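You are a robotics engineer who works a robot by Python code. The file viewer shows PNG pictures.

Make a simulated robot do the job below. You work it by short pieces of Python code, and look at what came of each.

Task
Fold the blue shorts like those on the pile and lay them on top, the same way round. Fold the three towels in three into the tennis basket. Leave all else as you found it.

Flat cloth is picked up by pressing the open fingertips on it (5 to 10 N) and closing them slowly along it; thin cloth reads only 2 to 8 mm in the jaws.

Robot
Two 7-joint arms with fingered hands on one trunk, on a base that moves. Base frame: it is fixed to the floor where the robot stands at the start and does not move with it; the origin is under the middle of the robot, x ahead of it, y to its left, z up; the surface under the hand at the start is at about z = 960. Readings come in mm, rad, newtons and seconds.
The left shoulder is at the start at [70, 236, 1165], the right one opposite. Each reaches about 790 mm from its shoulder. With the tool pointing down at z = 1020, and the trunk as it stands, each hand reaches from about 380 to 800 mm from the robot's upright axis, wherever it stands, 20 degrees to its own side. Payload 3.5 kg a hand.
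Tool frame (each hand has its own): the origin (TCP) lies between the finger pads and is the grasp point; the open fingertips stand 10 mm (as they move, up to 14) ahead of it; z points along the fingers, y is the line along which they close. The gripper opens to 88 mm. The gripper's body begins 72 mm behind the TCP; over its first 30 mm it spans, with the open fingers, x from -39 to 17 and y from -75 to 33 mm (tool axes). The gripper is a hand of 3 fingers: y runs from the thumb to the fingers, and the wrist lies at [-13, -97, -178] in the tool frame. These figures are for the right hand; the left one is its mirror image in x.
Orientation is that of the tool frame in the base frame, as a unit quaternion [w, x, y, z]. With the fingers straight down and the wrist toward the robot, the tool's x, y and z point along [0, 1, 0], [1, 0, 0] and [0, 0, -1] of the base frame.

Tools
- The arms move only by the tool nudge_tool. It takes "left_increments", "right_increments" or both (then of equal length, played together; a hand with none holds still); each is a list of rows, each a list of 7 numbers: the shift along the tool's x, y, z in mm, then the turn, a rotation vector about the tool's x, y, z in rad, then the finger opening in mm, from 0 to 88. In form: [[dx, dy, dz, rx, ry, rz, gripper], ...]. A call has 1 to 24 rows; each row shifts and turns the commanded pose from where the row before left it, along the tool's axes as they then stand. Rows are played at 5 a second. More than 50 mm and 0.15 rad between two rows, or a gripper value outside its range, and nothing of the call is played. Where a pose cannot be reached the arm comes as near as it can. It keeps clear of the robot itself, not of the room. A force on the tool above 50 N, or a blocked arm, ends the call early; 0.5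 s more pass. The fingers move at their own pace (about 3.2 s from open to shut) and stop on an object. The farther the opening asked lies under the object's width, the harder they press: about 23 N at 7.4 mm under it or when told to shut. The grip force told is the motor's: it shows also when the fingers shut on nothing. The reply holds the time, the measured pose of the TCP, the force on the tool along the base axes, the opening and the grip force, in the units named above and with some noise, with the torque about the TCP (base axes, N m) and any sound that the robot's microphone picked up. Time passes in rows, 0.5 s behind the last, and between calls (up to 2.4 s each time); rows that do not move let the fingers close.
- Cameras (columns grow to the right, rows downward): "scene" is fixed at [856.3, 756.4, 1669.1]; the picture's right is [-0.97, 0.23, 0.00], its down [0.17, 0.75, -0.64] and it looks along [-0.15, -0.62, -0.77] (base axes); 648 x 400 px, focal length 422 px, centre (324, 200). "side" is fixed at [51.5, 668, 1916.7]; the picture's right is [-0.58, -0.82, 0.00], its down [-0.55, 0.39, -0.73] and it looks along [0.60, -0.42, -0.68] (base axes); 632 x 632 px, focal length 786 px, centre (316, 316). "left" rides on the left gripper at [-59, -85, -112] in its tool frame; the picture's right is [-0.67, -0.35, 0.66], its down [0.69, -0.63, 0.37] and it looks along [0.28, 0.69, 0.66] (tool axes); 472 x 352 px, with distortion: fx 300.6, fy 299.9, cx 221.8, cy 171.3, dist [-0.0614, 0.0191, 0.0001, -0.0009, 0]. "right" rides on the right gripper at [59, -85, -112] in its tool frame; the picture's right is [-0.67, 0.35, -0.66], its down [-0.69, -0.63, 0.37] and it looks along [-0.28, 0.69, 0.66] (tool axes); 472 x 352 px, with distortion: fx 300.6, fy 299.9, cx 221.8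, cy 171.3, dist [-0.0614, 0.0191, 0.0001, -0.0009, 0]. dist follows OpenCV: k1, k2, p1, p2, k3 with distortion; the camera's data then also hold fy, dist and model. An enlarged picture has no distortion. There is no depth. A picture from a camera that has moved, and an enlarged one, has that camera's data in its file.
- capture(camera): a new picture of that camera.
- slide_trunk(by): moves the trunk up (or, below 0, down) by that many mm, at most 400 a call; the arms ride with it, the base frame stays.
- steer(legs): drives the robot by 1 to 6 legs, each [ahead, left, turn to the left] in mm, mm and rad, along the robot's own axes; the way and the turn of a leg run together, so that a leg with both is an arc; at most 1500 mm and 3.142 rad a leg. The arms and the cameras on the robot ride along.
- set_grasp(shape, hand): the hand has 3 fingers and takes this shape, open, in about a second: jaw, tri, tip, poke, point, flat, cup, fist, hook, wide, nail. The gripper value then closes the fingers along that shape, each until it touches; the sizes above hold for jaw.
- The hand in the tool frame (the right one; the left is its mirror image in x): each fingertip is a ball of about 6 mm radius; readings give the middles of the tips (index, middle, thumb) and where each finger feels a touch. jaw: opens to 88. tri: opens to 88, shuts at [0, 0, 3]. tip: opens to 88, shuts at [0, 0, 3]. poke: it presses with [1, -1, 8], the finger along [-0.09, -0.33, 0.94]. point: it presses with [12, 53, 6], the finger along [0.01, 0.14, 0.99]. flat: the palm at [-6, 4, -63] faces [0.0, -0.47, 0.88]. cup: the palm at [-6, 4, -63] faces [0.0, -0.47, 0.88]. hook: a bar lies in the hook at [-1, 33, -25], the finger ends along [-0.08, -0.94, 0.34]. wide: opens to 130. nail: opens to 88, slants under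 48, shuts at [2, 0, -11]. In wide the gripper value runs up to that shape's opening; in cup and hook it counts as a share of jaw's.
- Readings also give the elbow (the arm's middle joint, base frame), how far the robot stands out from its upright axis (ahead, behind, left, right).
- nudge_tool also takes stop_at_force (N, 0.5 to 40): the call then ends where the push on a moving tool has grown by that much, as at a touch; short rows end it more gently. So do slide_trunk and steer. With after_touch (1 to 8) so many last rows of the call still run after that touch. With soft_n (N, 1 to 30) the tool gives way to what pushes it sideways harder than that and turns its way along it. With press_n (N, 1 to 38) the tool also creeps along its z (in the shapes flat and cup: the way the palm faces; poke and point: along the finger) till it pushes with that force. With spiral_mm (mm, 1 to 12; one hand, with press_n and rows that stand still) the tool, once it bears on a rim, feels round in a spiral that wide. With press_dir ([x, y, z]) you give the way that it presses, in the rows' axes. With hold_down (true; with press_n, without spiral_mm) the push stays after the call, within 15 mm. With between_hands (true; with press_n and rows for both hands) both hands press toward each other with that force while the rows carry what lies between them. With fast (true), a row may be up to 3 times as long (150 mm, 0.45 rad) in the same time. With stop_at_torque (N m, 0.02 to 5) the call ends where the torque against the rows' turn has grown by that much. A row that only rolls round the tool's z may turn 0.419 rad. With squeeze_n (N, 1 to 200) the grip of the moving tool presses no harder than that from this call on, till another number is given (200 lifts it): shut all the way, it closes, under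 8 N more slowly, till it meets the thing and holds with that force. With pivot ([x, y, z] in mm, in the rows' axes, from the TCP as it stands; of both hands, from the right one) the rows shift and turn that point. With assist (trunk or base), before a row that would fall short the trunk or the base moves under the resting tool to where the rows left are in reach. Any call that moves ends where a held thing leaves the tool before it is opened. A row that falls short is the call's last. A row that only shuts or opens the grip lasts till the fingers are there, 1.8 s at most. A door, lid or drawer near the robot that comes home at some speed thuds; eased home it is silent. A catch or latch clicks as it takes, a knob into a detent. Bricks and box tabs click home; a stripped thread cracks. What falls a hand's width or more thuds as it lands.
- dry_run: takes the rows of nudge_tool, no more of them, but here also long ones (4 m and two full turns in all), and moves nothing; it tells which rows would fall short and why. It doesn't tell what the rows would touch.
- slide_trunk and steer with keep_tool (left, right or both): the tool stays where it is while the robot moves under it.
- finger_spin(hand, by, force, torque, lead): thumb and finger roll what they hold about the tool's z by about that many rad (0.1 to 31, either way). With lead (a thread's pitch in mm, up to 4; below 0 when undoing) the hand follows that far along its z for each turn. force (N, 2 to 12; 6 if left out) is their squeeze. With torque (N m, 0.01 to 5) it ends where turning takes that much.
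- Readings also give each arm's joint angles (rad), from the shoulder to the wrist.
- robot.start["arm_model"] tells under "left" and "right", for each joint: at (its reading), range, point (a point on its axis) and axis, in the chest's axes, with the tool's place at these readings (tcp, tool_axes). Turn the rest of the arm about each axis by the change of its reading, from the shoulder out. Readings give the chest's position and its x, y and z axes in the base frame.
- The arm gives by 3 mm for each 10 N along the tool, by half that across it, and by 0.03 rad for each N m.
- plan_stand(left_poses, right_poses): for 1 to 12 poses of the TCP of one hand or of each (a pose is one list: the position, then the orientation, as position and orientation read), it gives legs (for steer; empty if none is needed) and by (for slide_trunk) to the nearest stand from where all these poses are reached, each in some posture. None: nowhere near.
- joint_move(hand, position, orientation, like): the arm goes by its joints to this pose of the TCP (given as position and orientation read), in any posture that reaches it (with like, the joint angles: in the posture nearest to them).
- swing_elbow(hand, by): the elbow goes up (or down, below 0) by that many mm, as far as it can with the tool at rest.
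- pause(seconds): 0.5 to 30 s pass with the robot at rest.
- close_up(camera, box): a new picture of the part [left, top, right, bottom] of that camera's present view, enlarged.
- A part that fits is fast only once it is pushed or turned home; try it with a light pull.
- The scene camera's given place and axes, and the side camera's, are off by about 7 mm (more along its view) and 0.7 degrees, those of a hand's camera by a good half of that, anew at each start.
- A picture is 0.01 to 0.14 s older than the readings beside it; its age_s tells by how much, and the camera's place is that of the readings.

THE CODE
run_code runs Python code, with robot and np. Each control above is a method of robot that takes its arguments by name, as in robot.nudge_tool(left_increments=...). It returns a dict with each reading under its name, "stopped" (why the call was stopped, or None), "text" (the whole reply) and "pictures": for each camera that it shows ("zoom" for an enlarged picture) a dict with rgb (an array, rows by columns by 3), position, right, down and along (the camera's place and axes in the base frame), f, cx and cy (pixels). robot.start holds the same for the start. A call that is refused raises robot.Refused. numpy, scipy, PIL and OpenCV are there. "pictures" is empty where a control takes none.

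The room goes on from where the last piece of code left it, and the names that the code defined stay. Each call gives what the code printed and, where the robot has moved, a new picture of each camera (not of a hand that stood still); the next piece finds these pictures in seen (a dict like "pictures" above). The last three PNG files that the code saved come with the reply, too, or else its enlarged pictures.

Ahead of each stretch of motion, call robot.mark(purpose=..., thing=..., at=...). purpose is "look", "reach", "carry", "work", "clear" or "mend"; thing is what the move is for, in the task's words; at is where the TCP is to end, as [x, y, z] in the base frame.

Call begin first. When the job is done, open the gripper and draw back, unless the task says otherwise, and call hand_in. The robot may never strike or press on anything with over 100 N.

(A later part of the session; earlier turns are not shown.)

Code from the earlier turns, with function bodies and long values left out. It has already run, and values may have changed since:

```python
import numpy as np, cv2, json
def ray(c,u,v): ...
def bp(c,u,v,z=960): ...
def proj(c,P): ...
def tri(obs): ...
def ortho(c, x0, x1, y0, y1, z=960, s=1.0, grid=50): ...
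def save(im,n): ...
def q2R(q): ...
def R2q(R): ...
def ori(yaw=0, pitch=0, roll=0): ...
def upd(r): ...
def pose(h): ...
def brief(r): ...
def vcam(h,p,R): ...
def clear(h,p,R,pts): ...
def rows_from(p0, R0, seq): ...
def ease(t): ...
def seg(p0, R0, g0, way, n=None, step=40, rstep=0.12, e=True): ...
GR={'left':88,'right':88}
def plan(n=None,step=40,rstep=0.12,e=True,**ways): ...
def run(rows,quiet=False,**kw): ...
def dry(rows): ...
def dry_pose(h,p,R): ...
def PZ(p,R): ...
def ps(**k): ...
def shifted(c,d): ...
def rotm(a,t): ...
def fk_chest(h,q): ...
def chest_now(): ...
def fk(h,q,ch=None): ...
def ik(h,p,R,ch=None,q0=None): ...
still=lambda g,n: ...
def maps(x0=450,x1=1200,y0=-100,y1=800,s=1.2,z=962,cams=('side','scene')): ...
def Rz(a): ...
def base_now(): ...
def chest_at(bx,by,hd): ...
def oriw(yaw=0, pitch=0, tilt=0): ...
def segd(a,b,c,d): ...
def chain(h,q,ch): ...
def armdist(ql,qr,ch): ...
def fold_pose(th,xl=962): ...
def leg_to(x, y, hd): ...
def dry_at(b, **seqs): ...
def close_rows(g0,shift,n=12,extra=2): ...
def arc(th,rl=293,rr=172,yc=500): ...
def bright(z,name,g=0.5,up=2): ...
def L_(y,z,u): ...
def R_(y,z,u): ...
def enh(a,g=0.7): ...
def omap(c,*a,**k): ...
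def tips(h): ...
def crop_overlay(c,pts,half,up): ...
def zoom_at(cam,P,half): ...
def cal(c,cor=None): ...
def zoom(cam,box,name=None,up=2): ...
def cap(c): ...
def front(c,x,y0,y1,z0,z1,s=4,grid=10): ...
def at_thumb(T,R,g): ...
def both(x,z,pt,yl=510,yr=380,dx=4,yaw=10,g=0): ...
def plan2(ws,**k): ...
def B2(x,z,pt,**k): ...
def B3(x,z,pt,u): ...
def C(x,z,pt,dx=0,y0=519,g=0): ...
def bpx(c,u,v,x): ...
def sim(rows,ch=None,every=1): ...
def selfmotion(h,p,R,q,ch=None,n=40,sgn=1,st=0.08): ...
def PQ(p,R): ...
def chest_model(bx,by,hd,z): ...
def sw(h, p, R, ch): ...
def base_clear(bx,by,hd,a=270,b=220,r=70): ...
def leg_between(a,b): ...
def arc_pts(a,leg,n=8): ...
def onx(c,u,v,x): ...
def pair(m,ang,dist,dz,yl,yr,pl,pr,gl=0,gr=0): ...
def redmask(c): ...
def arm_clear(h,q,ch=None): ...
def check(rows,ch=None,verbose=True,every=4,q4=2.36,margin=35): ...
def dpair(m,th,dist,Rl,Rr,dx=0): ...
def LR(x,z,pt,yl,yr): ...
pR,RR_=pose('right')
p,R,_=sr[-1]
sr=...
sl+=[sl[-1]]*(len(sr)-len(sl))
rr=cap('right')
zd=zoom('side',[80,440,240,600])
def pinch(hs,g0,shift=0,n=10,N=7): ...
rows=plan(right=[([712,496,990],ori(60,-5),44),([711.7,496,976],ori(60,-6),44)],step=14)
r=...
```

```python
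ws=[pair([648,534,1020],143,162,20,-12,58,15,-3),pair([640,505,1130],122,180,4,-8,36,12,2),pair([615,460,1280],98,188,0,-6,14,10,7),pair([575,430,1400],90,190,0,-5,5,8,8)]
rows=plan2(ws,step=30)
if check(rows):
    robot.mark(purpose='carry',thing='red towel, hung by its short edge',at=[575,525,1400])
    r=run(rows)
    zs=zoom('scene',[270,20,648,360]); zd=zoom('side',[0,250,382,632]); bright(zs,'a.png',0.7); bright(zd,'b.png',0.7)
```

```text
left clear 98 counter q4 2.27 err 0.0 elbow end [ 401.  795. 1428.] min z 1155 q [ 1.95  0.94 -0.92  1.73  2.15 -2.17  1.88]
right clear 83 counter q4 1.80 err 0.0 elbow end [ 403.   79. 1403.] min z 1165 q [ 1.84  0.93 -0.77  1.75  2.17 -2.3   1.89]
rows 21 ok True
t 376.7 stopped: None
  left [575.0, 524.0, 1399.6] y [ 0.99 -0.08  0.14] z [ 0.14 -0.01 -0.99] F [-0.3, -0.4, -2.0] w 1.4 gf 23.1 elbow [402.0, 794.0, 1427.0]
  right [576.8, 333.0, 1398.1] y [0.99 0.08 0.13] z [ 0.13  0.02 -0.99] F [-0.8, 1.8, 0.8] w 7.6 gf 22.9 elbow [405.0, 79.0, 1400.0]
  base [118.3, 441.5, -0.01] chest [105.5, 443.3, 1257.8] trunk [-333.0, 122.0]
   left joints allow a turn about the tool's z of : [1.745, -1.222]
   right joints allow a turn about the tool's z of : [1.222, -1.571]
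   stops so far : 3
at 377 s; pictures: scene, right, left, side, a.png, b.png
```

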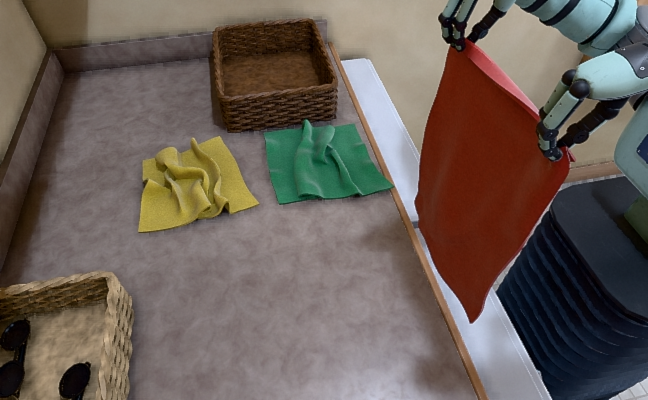

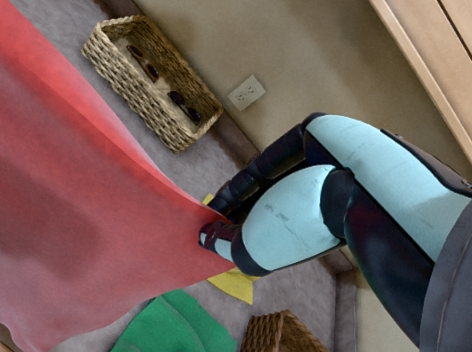

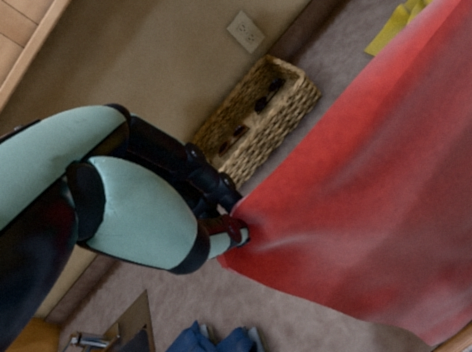

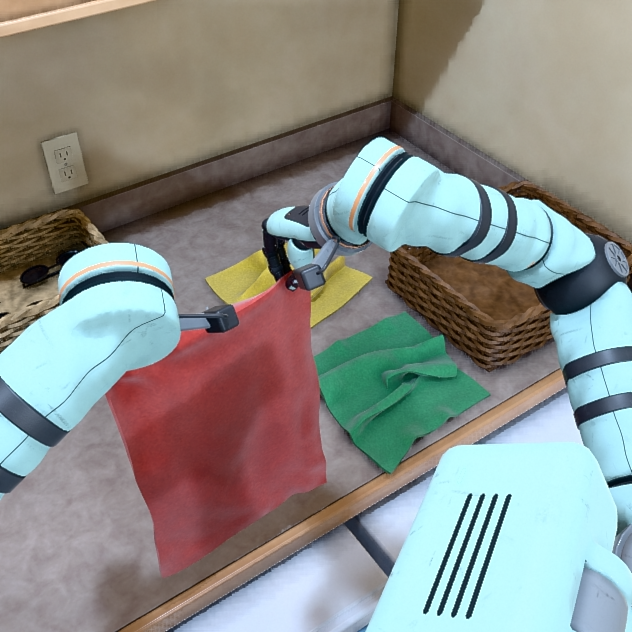

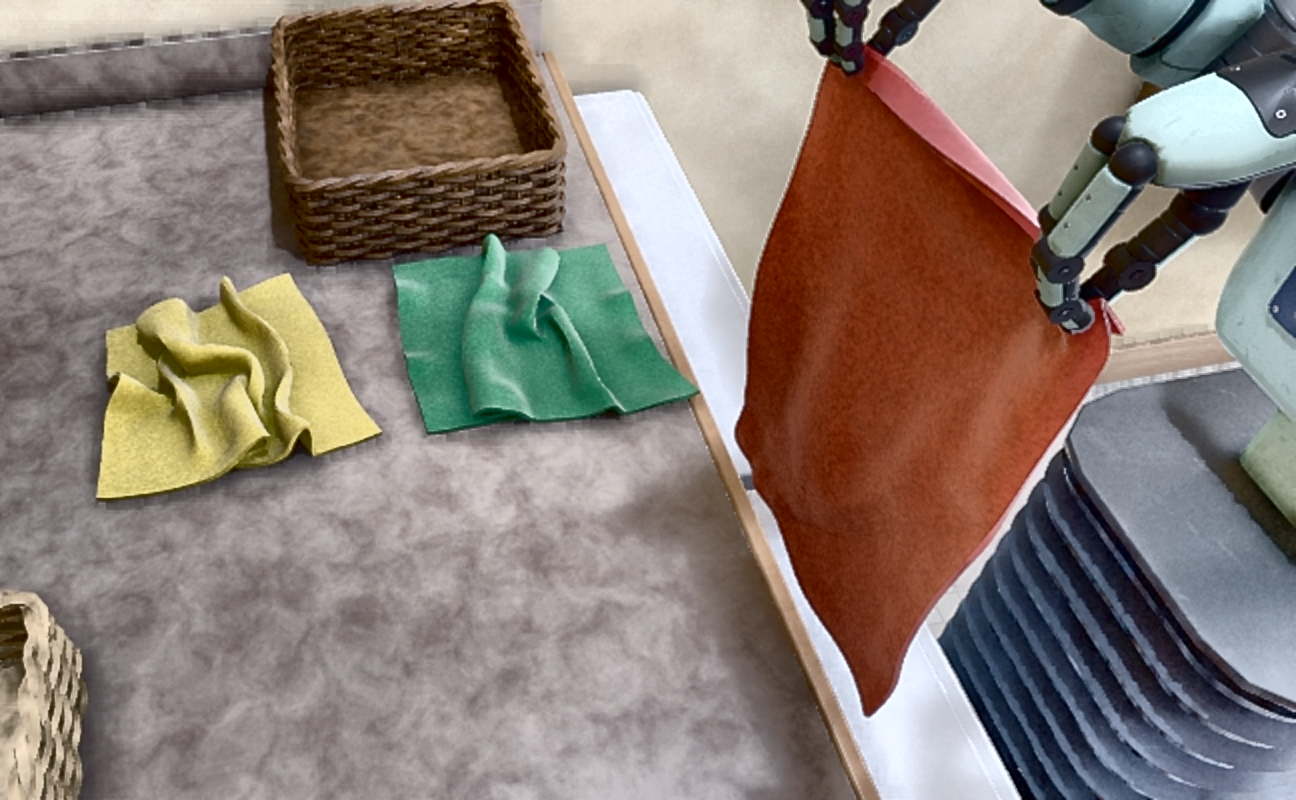

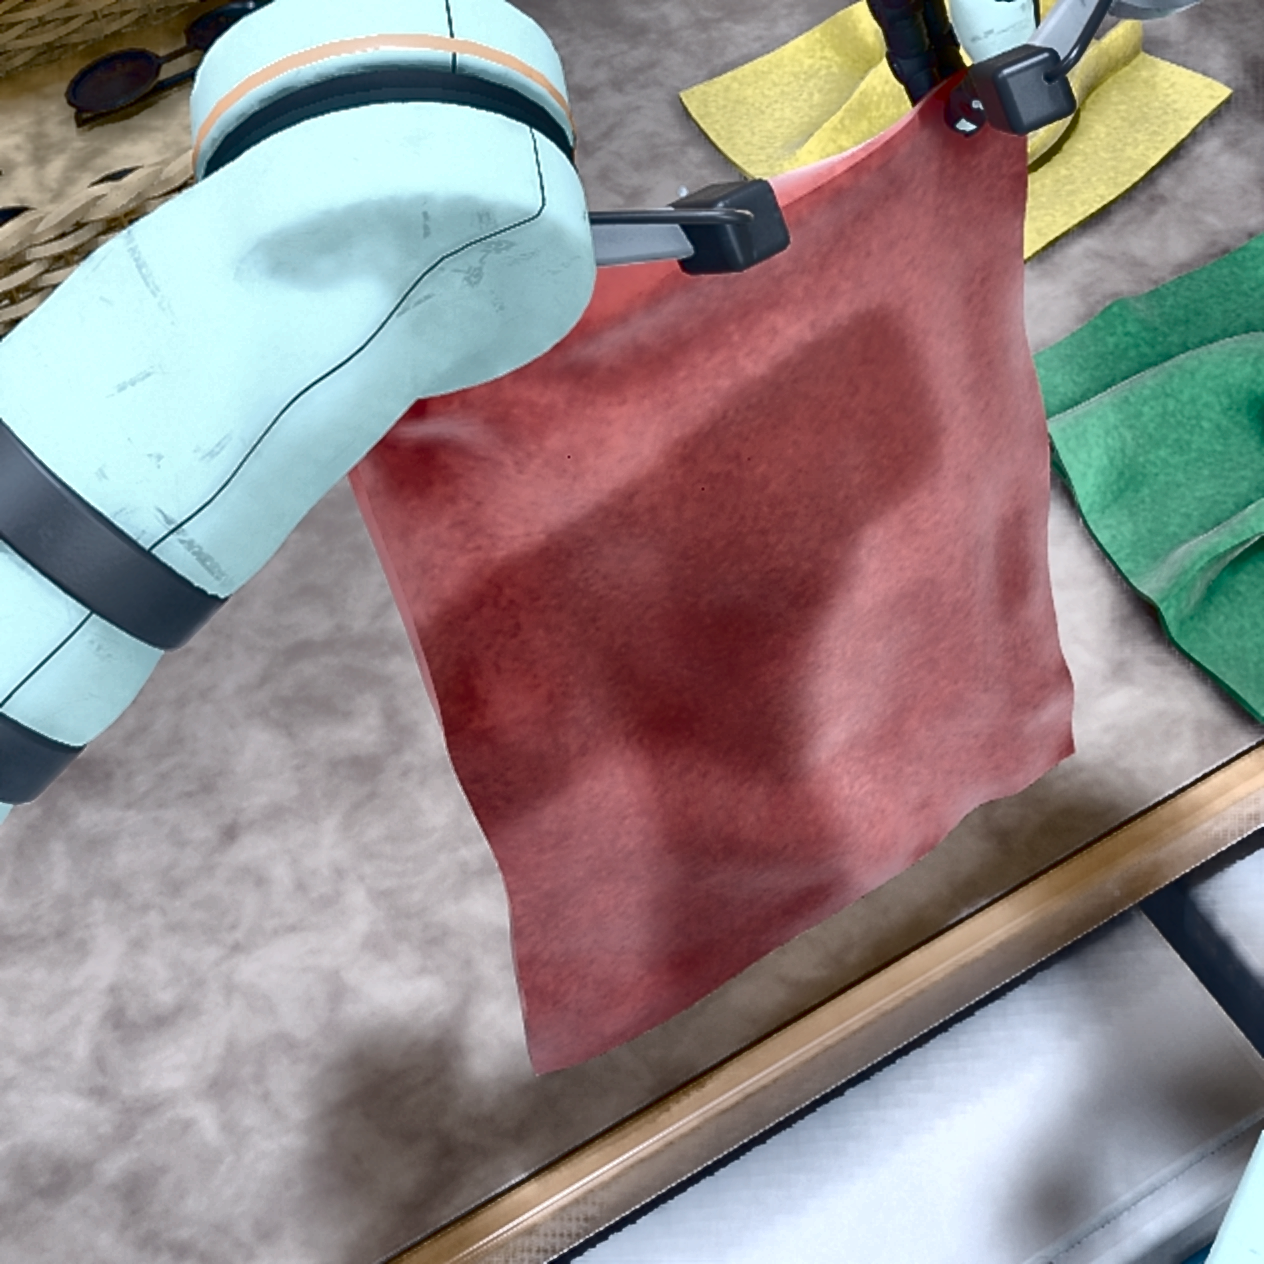

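```python
print('D',tri([(zd,268,537.5),(zs,434,358)])); print('C',tri([(zd,537,376),(zs,369,219)]))
z1=zoom('scene',[400,180,540,330]); z2=zoom('side',[140,440,340,600]); bright(z1,'a.png',0.6); bright(z2,'b.png',0.7,up=1)
z3=zoom('scene',[430,0,590,180]); bright(z3,'c.png',0.6)
```

```text
D (array([ 570.00574158,  535.09068733, 1030.60347966]), [1.009183820581482, 1.0091838205814017])
C (array([ 570.64728248,  286.28023646, 1031.40604858]), [0.6799482262936244, 0.6799482262934827])
at 378 s; pictures: a.png, b.png, c.png
```

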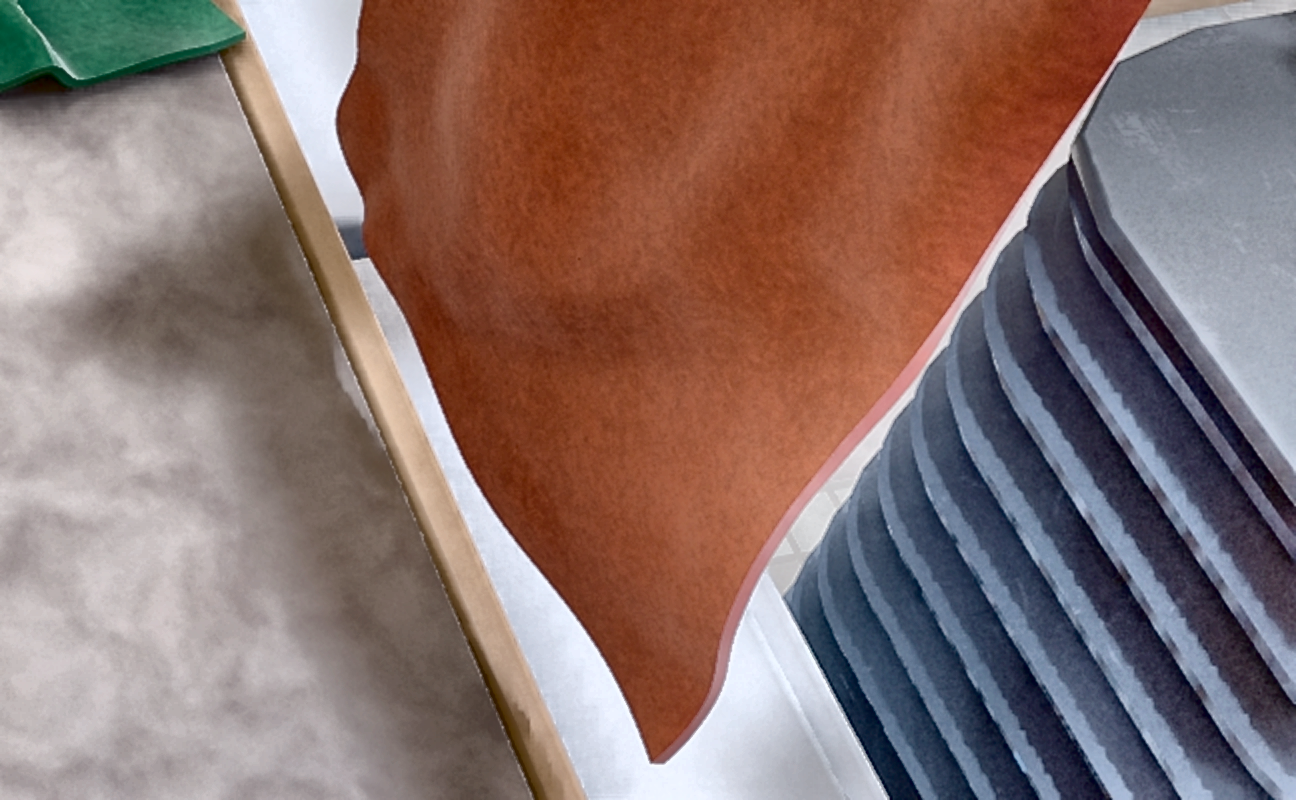

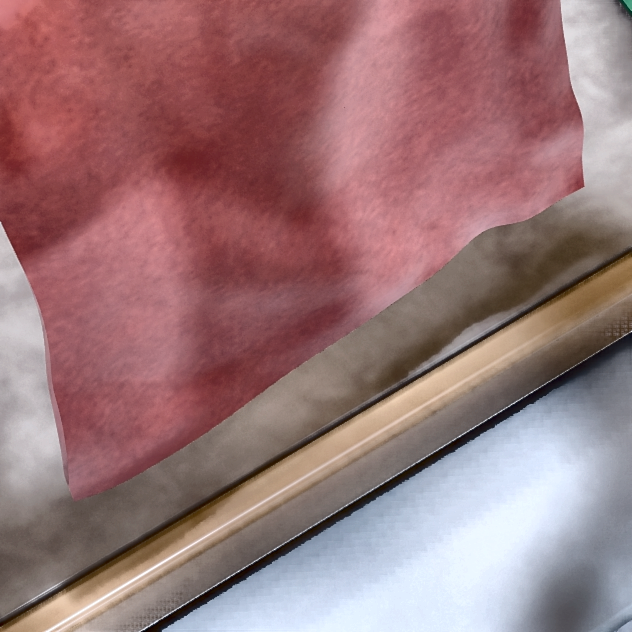

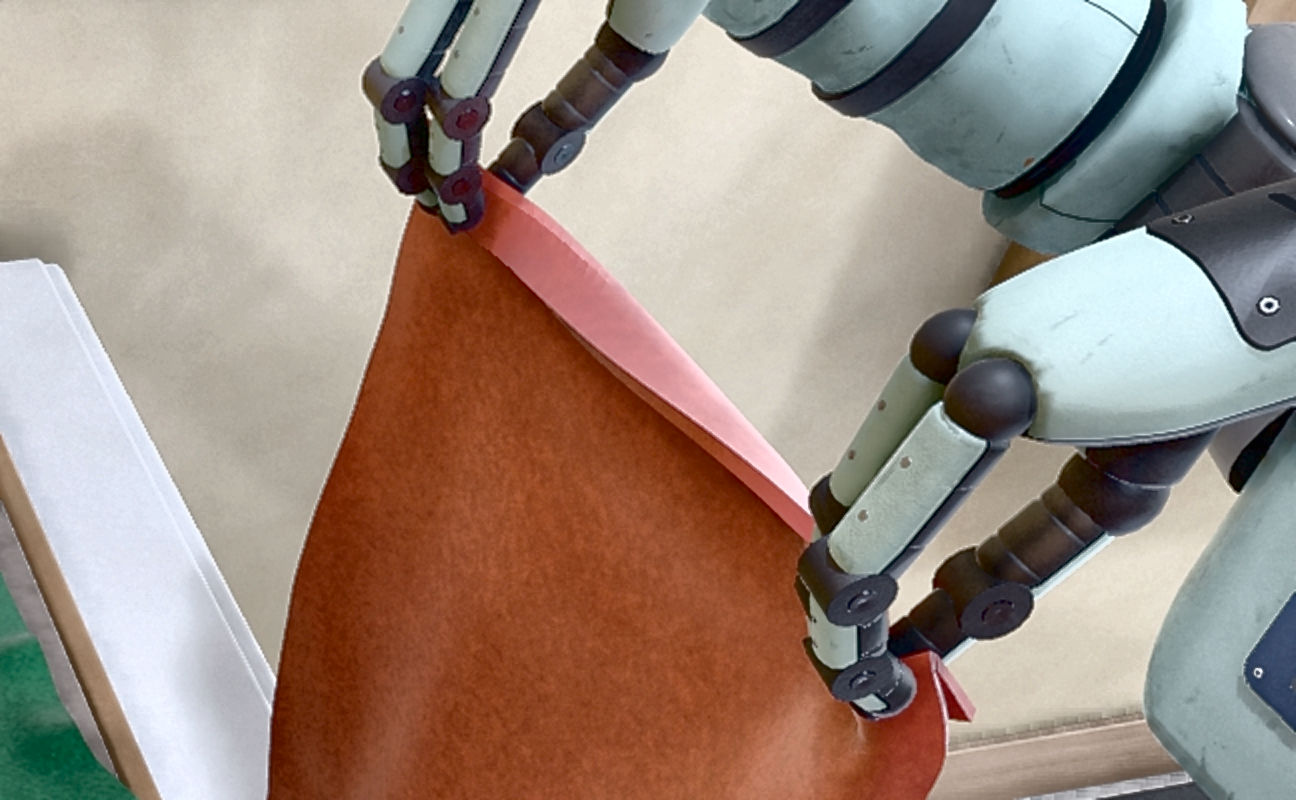

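```python
def TW(x,z,pt,yl,yr,g=0,dxr=0,dzr=0): return ([x,yl,z],ori(-5,pt),g),([x+dxr,yr,z+dzr],ori(5,pt),g)
yl,yr=524,333
ws=[TW(535,1370,4,yl,yr),TW(520,1305,2,yl,yr),TW(575,1296,6,yl,yr),TW(690,1190,12,yl,yr),TW(806,1074,20,yl,yr)]
rows=plan2(ws,step=26)
if check(rows):
    robot.mark(purpose='work',thing='red towel, first fold',at=[712,524,983])
    r=run(rows)
    zs=zoom('scene',[220,190,560,400]); zd=zoom('side',[20,330,322,632])
    save(np.hstack([omap(zs,480,900,220,620,z=963,s=1.6),omap(zd,480,900,220,620,z=963,s=1.6)]),'a.png'); bright(zs,'b.png',0.7)
```

```text
left clear 146 pile q4 2.09 err 0.0 elbow end [ 450.  754. 1207.] min z 1207 q [ 1.28  0.58 -1.07  1.26  0.82 -1.14  1.37]
right clear 154 counter q4 2.11 err 0.0 elbow end [ 435.  120. 1180.] min z 1180 q [ 1.17  0.56 -0.88  1.27  0.78 -1.16  1.21]
rows 24 ok True
t 383.5 stopped: None
  left [806.3, 524.1, 1073.8] y [ 0.94 -0.09  0.34] z [ 0.34 -0.03 -0.94] F [-0.6, 1.0, -0.3] w 1.4 gf 22.7 elbow [449.0, 753.0, 1199.0]
  right [806.2, 332.5, 1075.3] y [0.93 0.09 0.35] z [ 0.35  0.02 -0.94] F [-1.9, -0.6, 1.5] w 7.6 gf 22.7 elbow [433.0, 124.0, 1171.0]
  base [118.3, 441.5, -0.01] chest [106.8, 443.5, 1257.9] trunk [-333.0, 122.0]
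   left joints allow a turn about the tool's z of : [1.396, -1.222]
   right joints allow a turn about the tool's z of : [1.396, -1.396]
   stops so far : 3
at 384 s; pictures: scene, right, left, side, a.png, b.png
```

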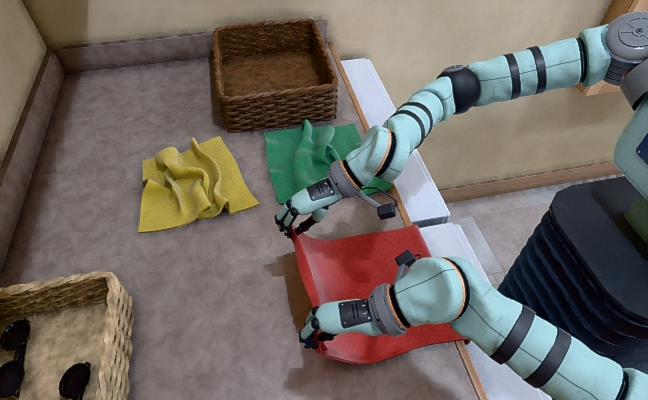

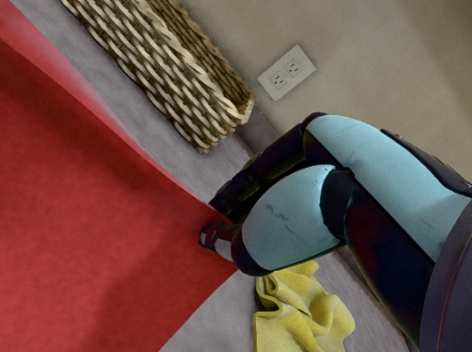

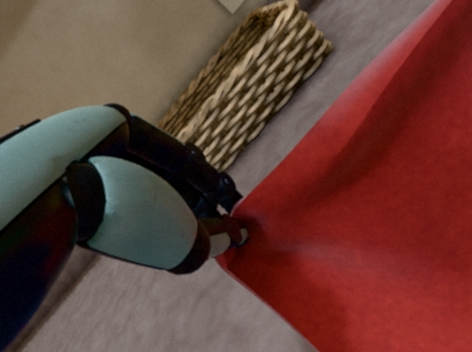

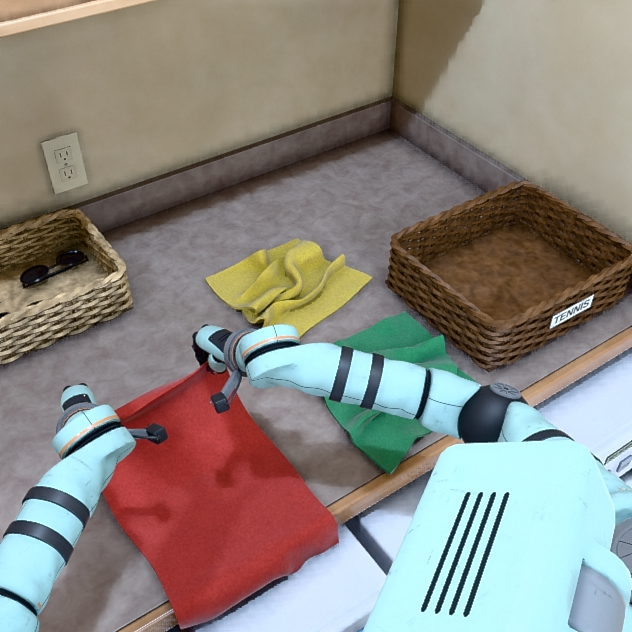

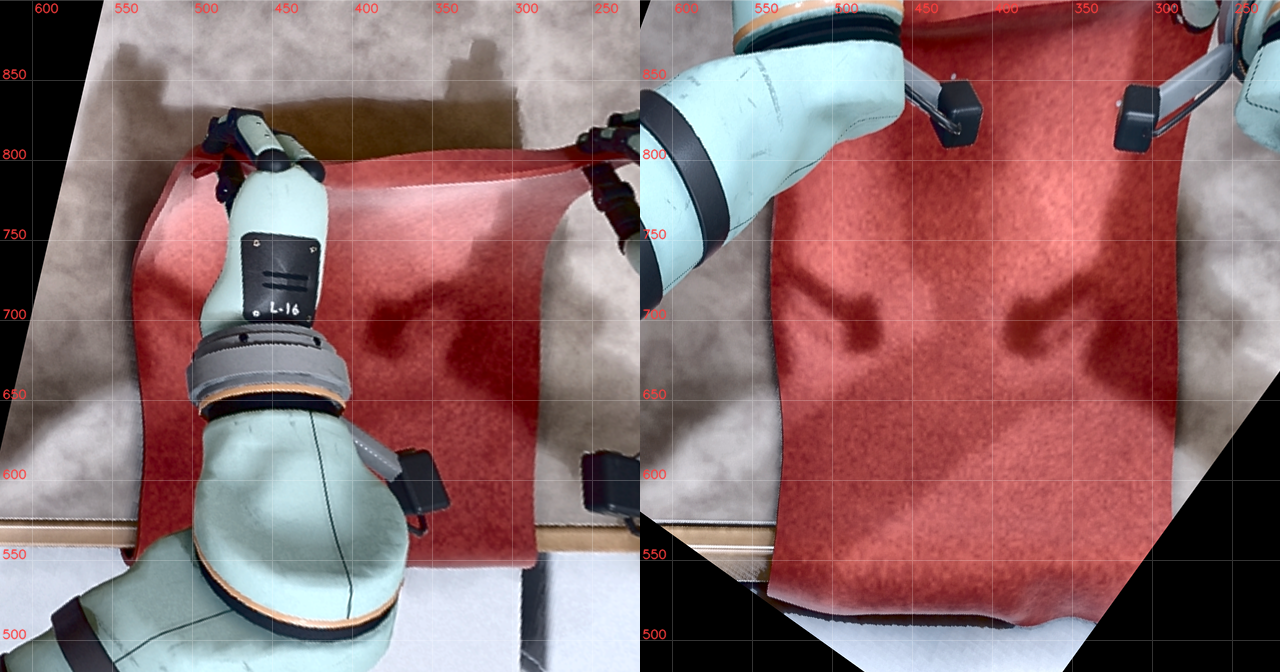

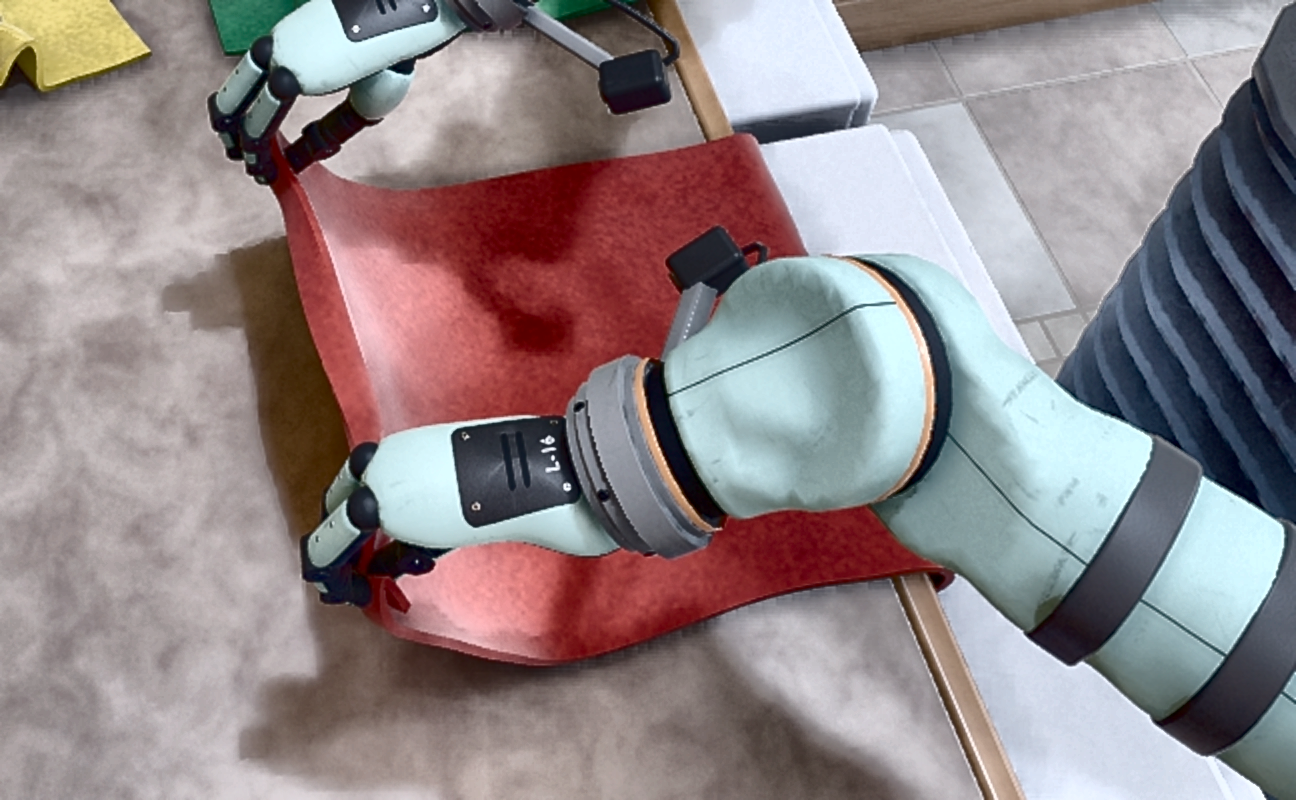

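```python
z2=zoom('side',[160,470,350,632]); bright(z2,'a.png',0.7); z1=zoom('scene',[440,320,490,360]); bright(z1,'b.png',0.6,up=1)
sd=cap('side')
for uv in [(181,629),(337,543)]:
    print([onx(sd,*uv,x).round() for x in (535,545,550)])
```

```text
[array([535., 539., 949.]), array([545., 536., 929.]), array([550., 535., 919.])]
[array([535., 289., 914.]), array([545., 281., 893.]), array([550., 278., 883.])]
at 384 s; pictures: a.png, b.png
```

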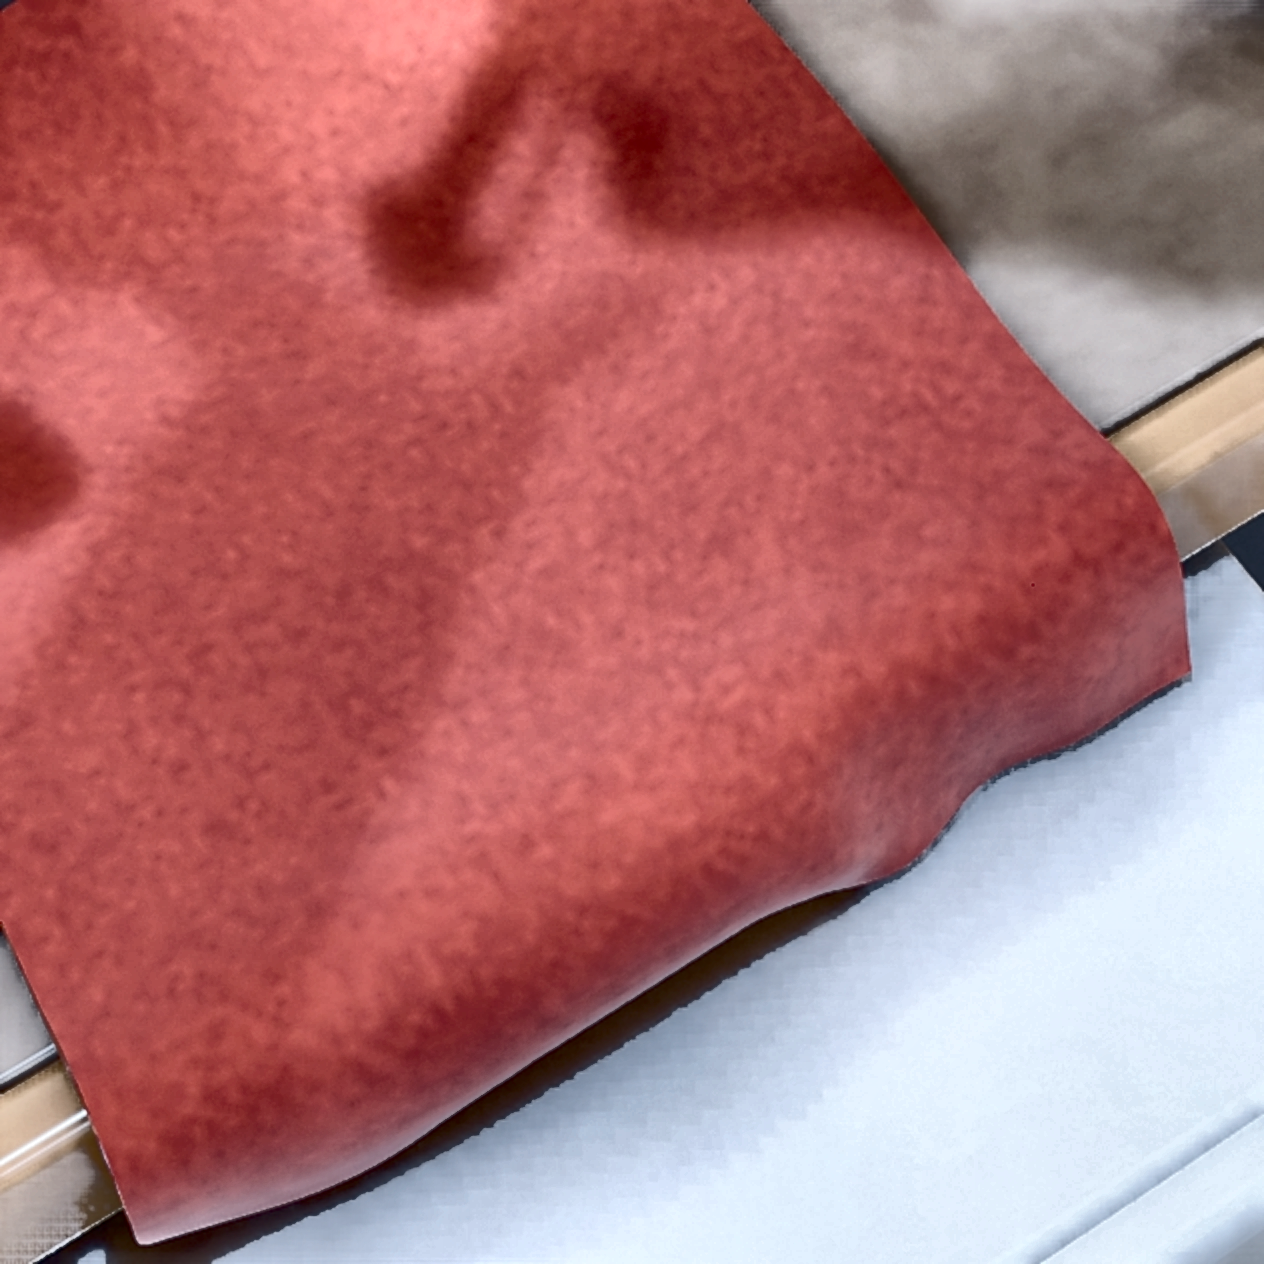

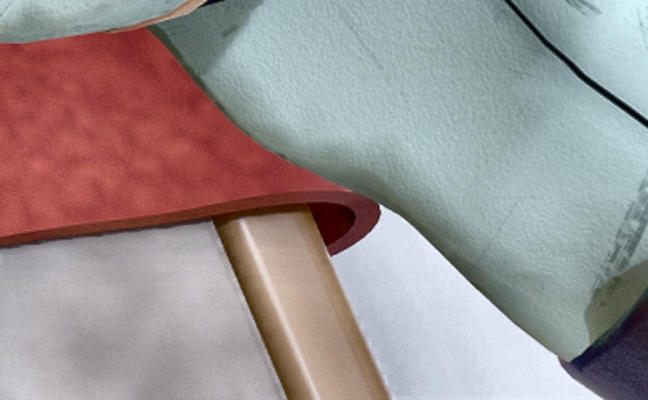

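```python
rows=plan2([TW(858,1074,27,yl,yr)],step=14)
if check(rows):
    r=run(rows)
    zs=zoom('scene',[220,190,560,400]); zd=zoom('side',[40,340,332,632])
    save(np.hstack([omap(zs,480,900,220,620,z=963,s=1.6),omap(zd,480,900,220,620,z=963,s=1.6)]),'a.png'); bright(zs,'b.png',0.7)
```

```text
left clear 141 pile q4 1.22 err 0.0 elbow end [ 457.  718. 1202.] min z 1200 q [ 1.3   0.46 -1.05  0.97  0.62 -0.88  1.27]
right clear 145 counter q4 1.24 err 0.0 elbow end [ 445.  155. 1179.] min z 1171 q [ 1.21  0.45 -0.85  0.99  0.58 -0.89  1.09]
rows 5 ok True
t 385.2 stopped: None
  left [858.0, 523.5, 1074.7] y [ 0.89 -0.08  0.45] z [ 0.45 -0.04 -0.89] F [-0.3, 2.1, -1.6] w 1.4 gf 23.4 elbow [456.0, 719.0, 1200.0]
  right [858.2, 332.6, 1074.4] y [0.89 0.08 0.45] z [ 0.45  0.04 -0.89] F [-1.6, 1.6, 1.3] w 7.6 gf 22.8 elbow [444.0, 156.0, 1179.0]
  base [118.3, 441.5, -0.01] chest [107.1, 443.4, 1257.9] trunk [-333.0, 122.0]
   left joints allow a turn about the tool's z of : [0.349, -0.873]
   right joints allow a turn about the tool's z of : [0.873, -0.349]
   stops so far : 3
at 385 s; pictures: scene, right, left, side, a.png, b.png
```

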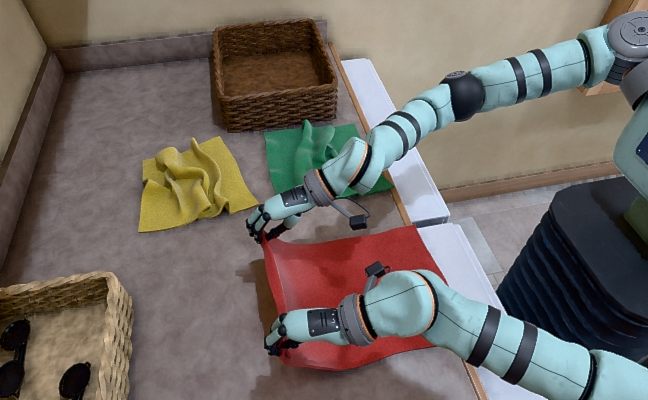

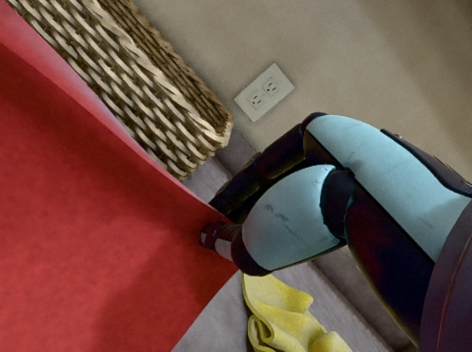

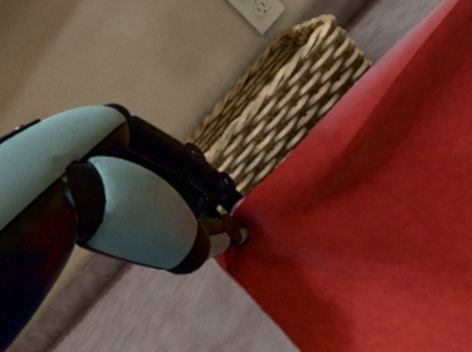

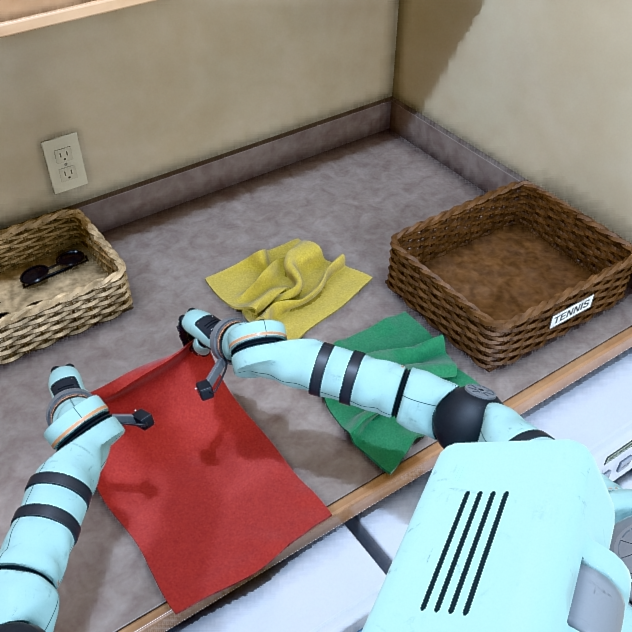

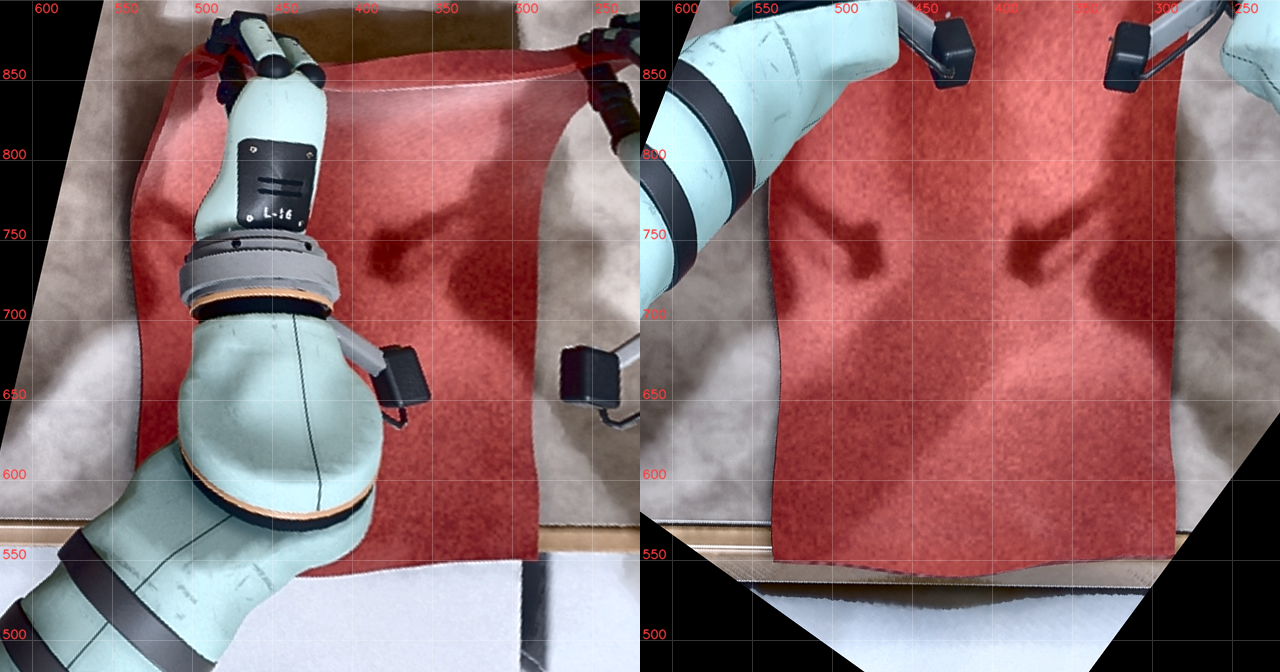

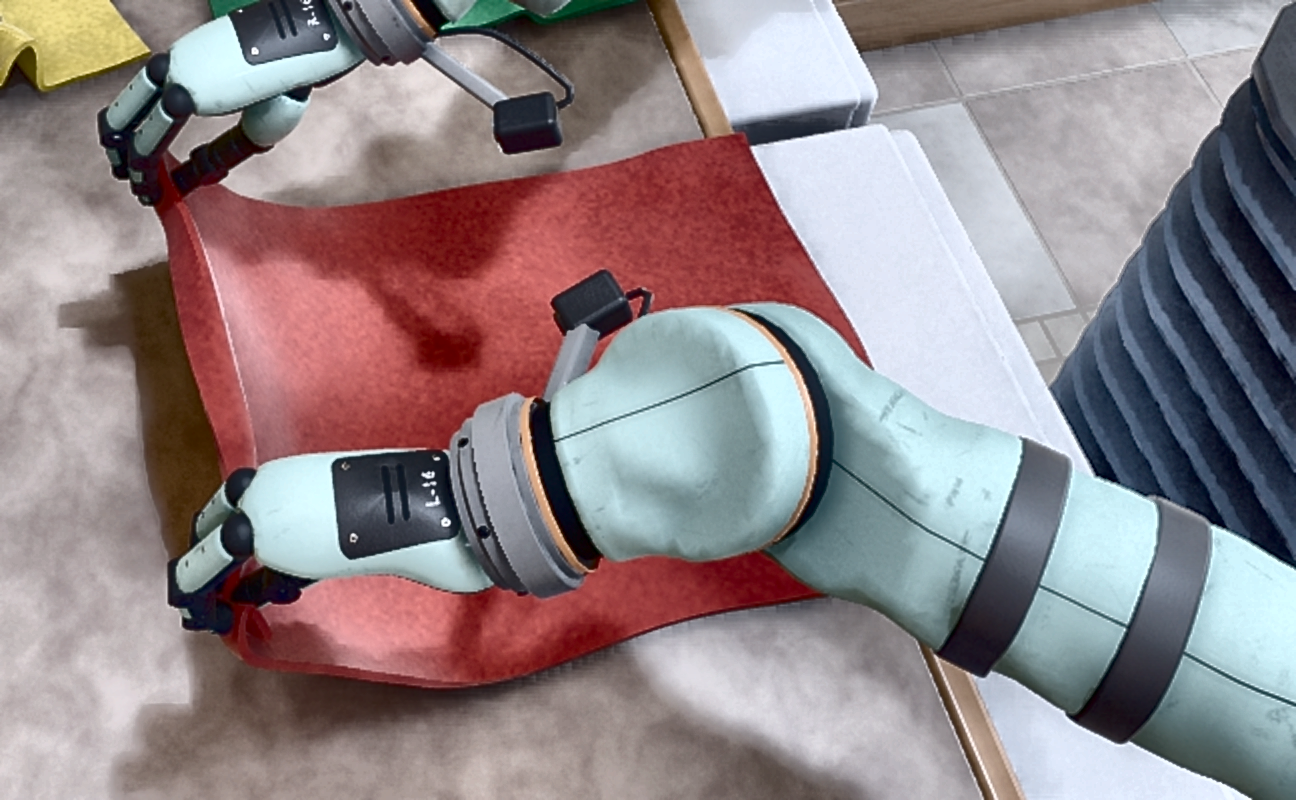

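```python
rows=plan2([TW(815,1062,31,yl,yr),TW(770,1040,36,yl,yr),TW(738,1010,40,yl,yr),TW(722,985,40,yl,yr)],step=18)
if check(rows):
    r=run(rows)
    zs=zoom('scene',[260,200,500,400]); zd=zoom('side',[70,370,332,632])
    save(np.hstack([omap(zs,480,900,220,620,z=966,s=1.6),omap(zd,480,900,220,620,z=966,s=1.6)]),'a.png'); bright(zs,'b.png',0.7); print(tips('left'),tips('right'))
```

```text
left clear 38 counter q4 1.65 err 0.0 elbow end [ 377.  794. 1084.] min z 1084 q [ 0.8   0.58 -1.02  1.65 -0.05 -1.18  1.77]
right clear 38 counter q4 1.66 err 0.0 elbow end [ 342.   88. 1053.] min z 1053 q [ 0.66  0.53 -0.81  1.66 -0.1  -1.04  1.52]
rows 12 ok True
t 388.2 stopped: None
  left [721.9, 524.5, 984.5] y [ 0.77 -0.07  0.64] z [ 0.64 -0.06 -0.77] F [1.2, 0.3, -0.7] w 1.4 gf 22.3 elbow [377.0, 795.0, 1086.0]
  right [721.9, 333.7, 984.1] y [0.76 0.06 0.65] z [ 0.64  0.06 -0.76] F [-0.8, 1.4, 3.7] w 7.6 gf 23.4 elbow [341.0, 91.0, 1053.0]
  base [118.3, 441.5, -0.01] chest [105.6, 443.4, 1258.0] trunk [-333.0, 122.0]
   left joints allow a turn about the tool's z of : [5.585, -1.571]
   right joints allow a turn about the tool's z of : [1.222, -5.585]
   stops so far : 3
[[729.43541745 517.50430713 987.25277406]
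 [728.74184307 532.12117273 985.55683939]
 [720.3232017  524.83798379 982.51518916]] [[729.75924292 334.26185501 988.41353912]
 [730.67391592 324.30373376 988.31765104]
 [719.44714798 330.68396991 982.33164499]]
at 388 s; pictures: scene, right, left, side, a.png, b.png
```

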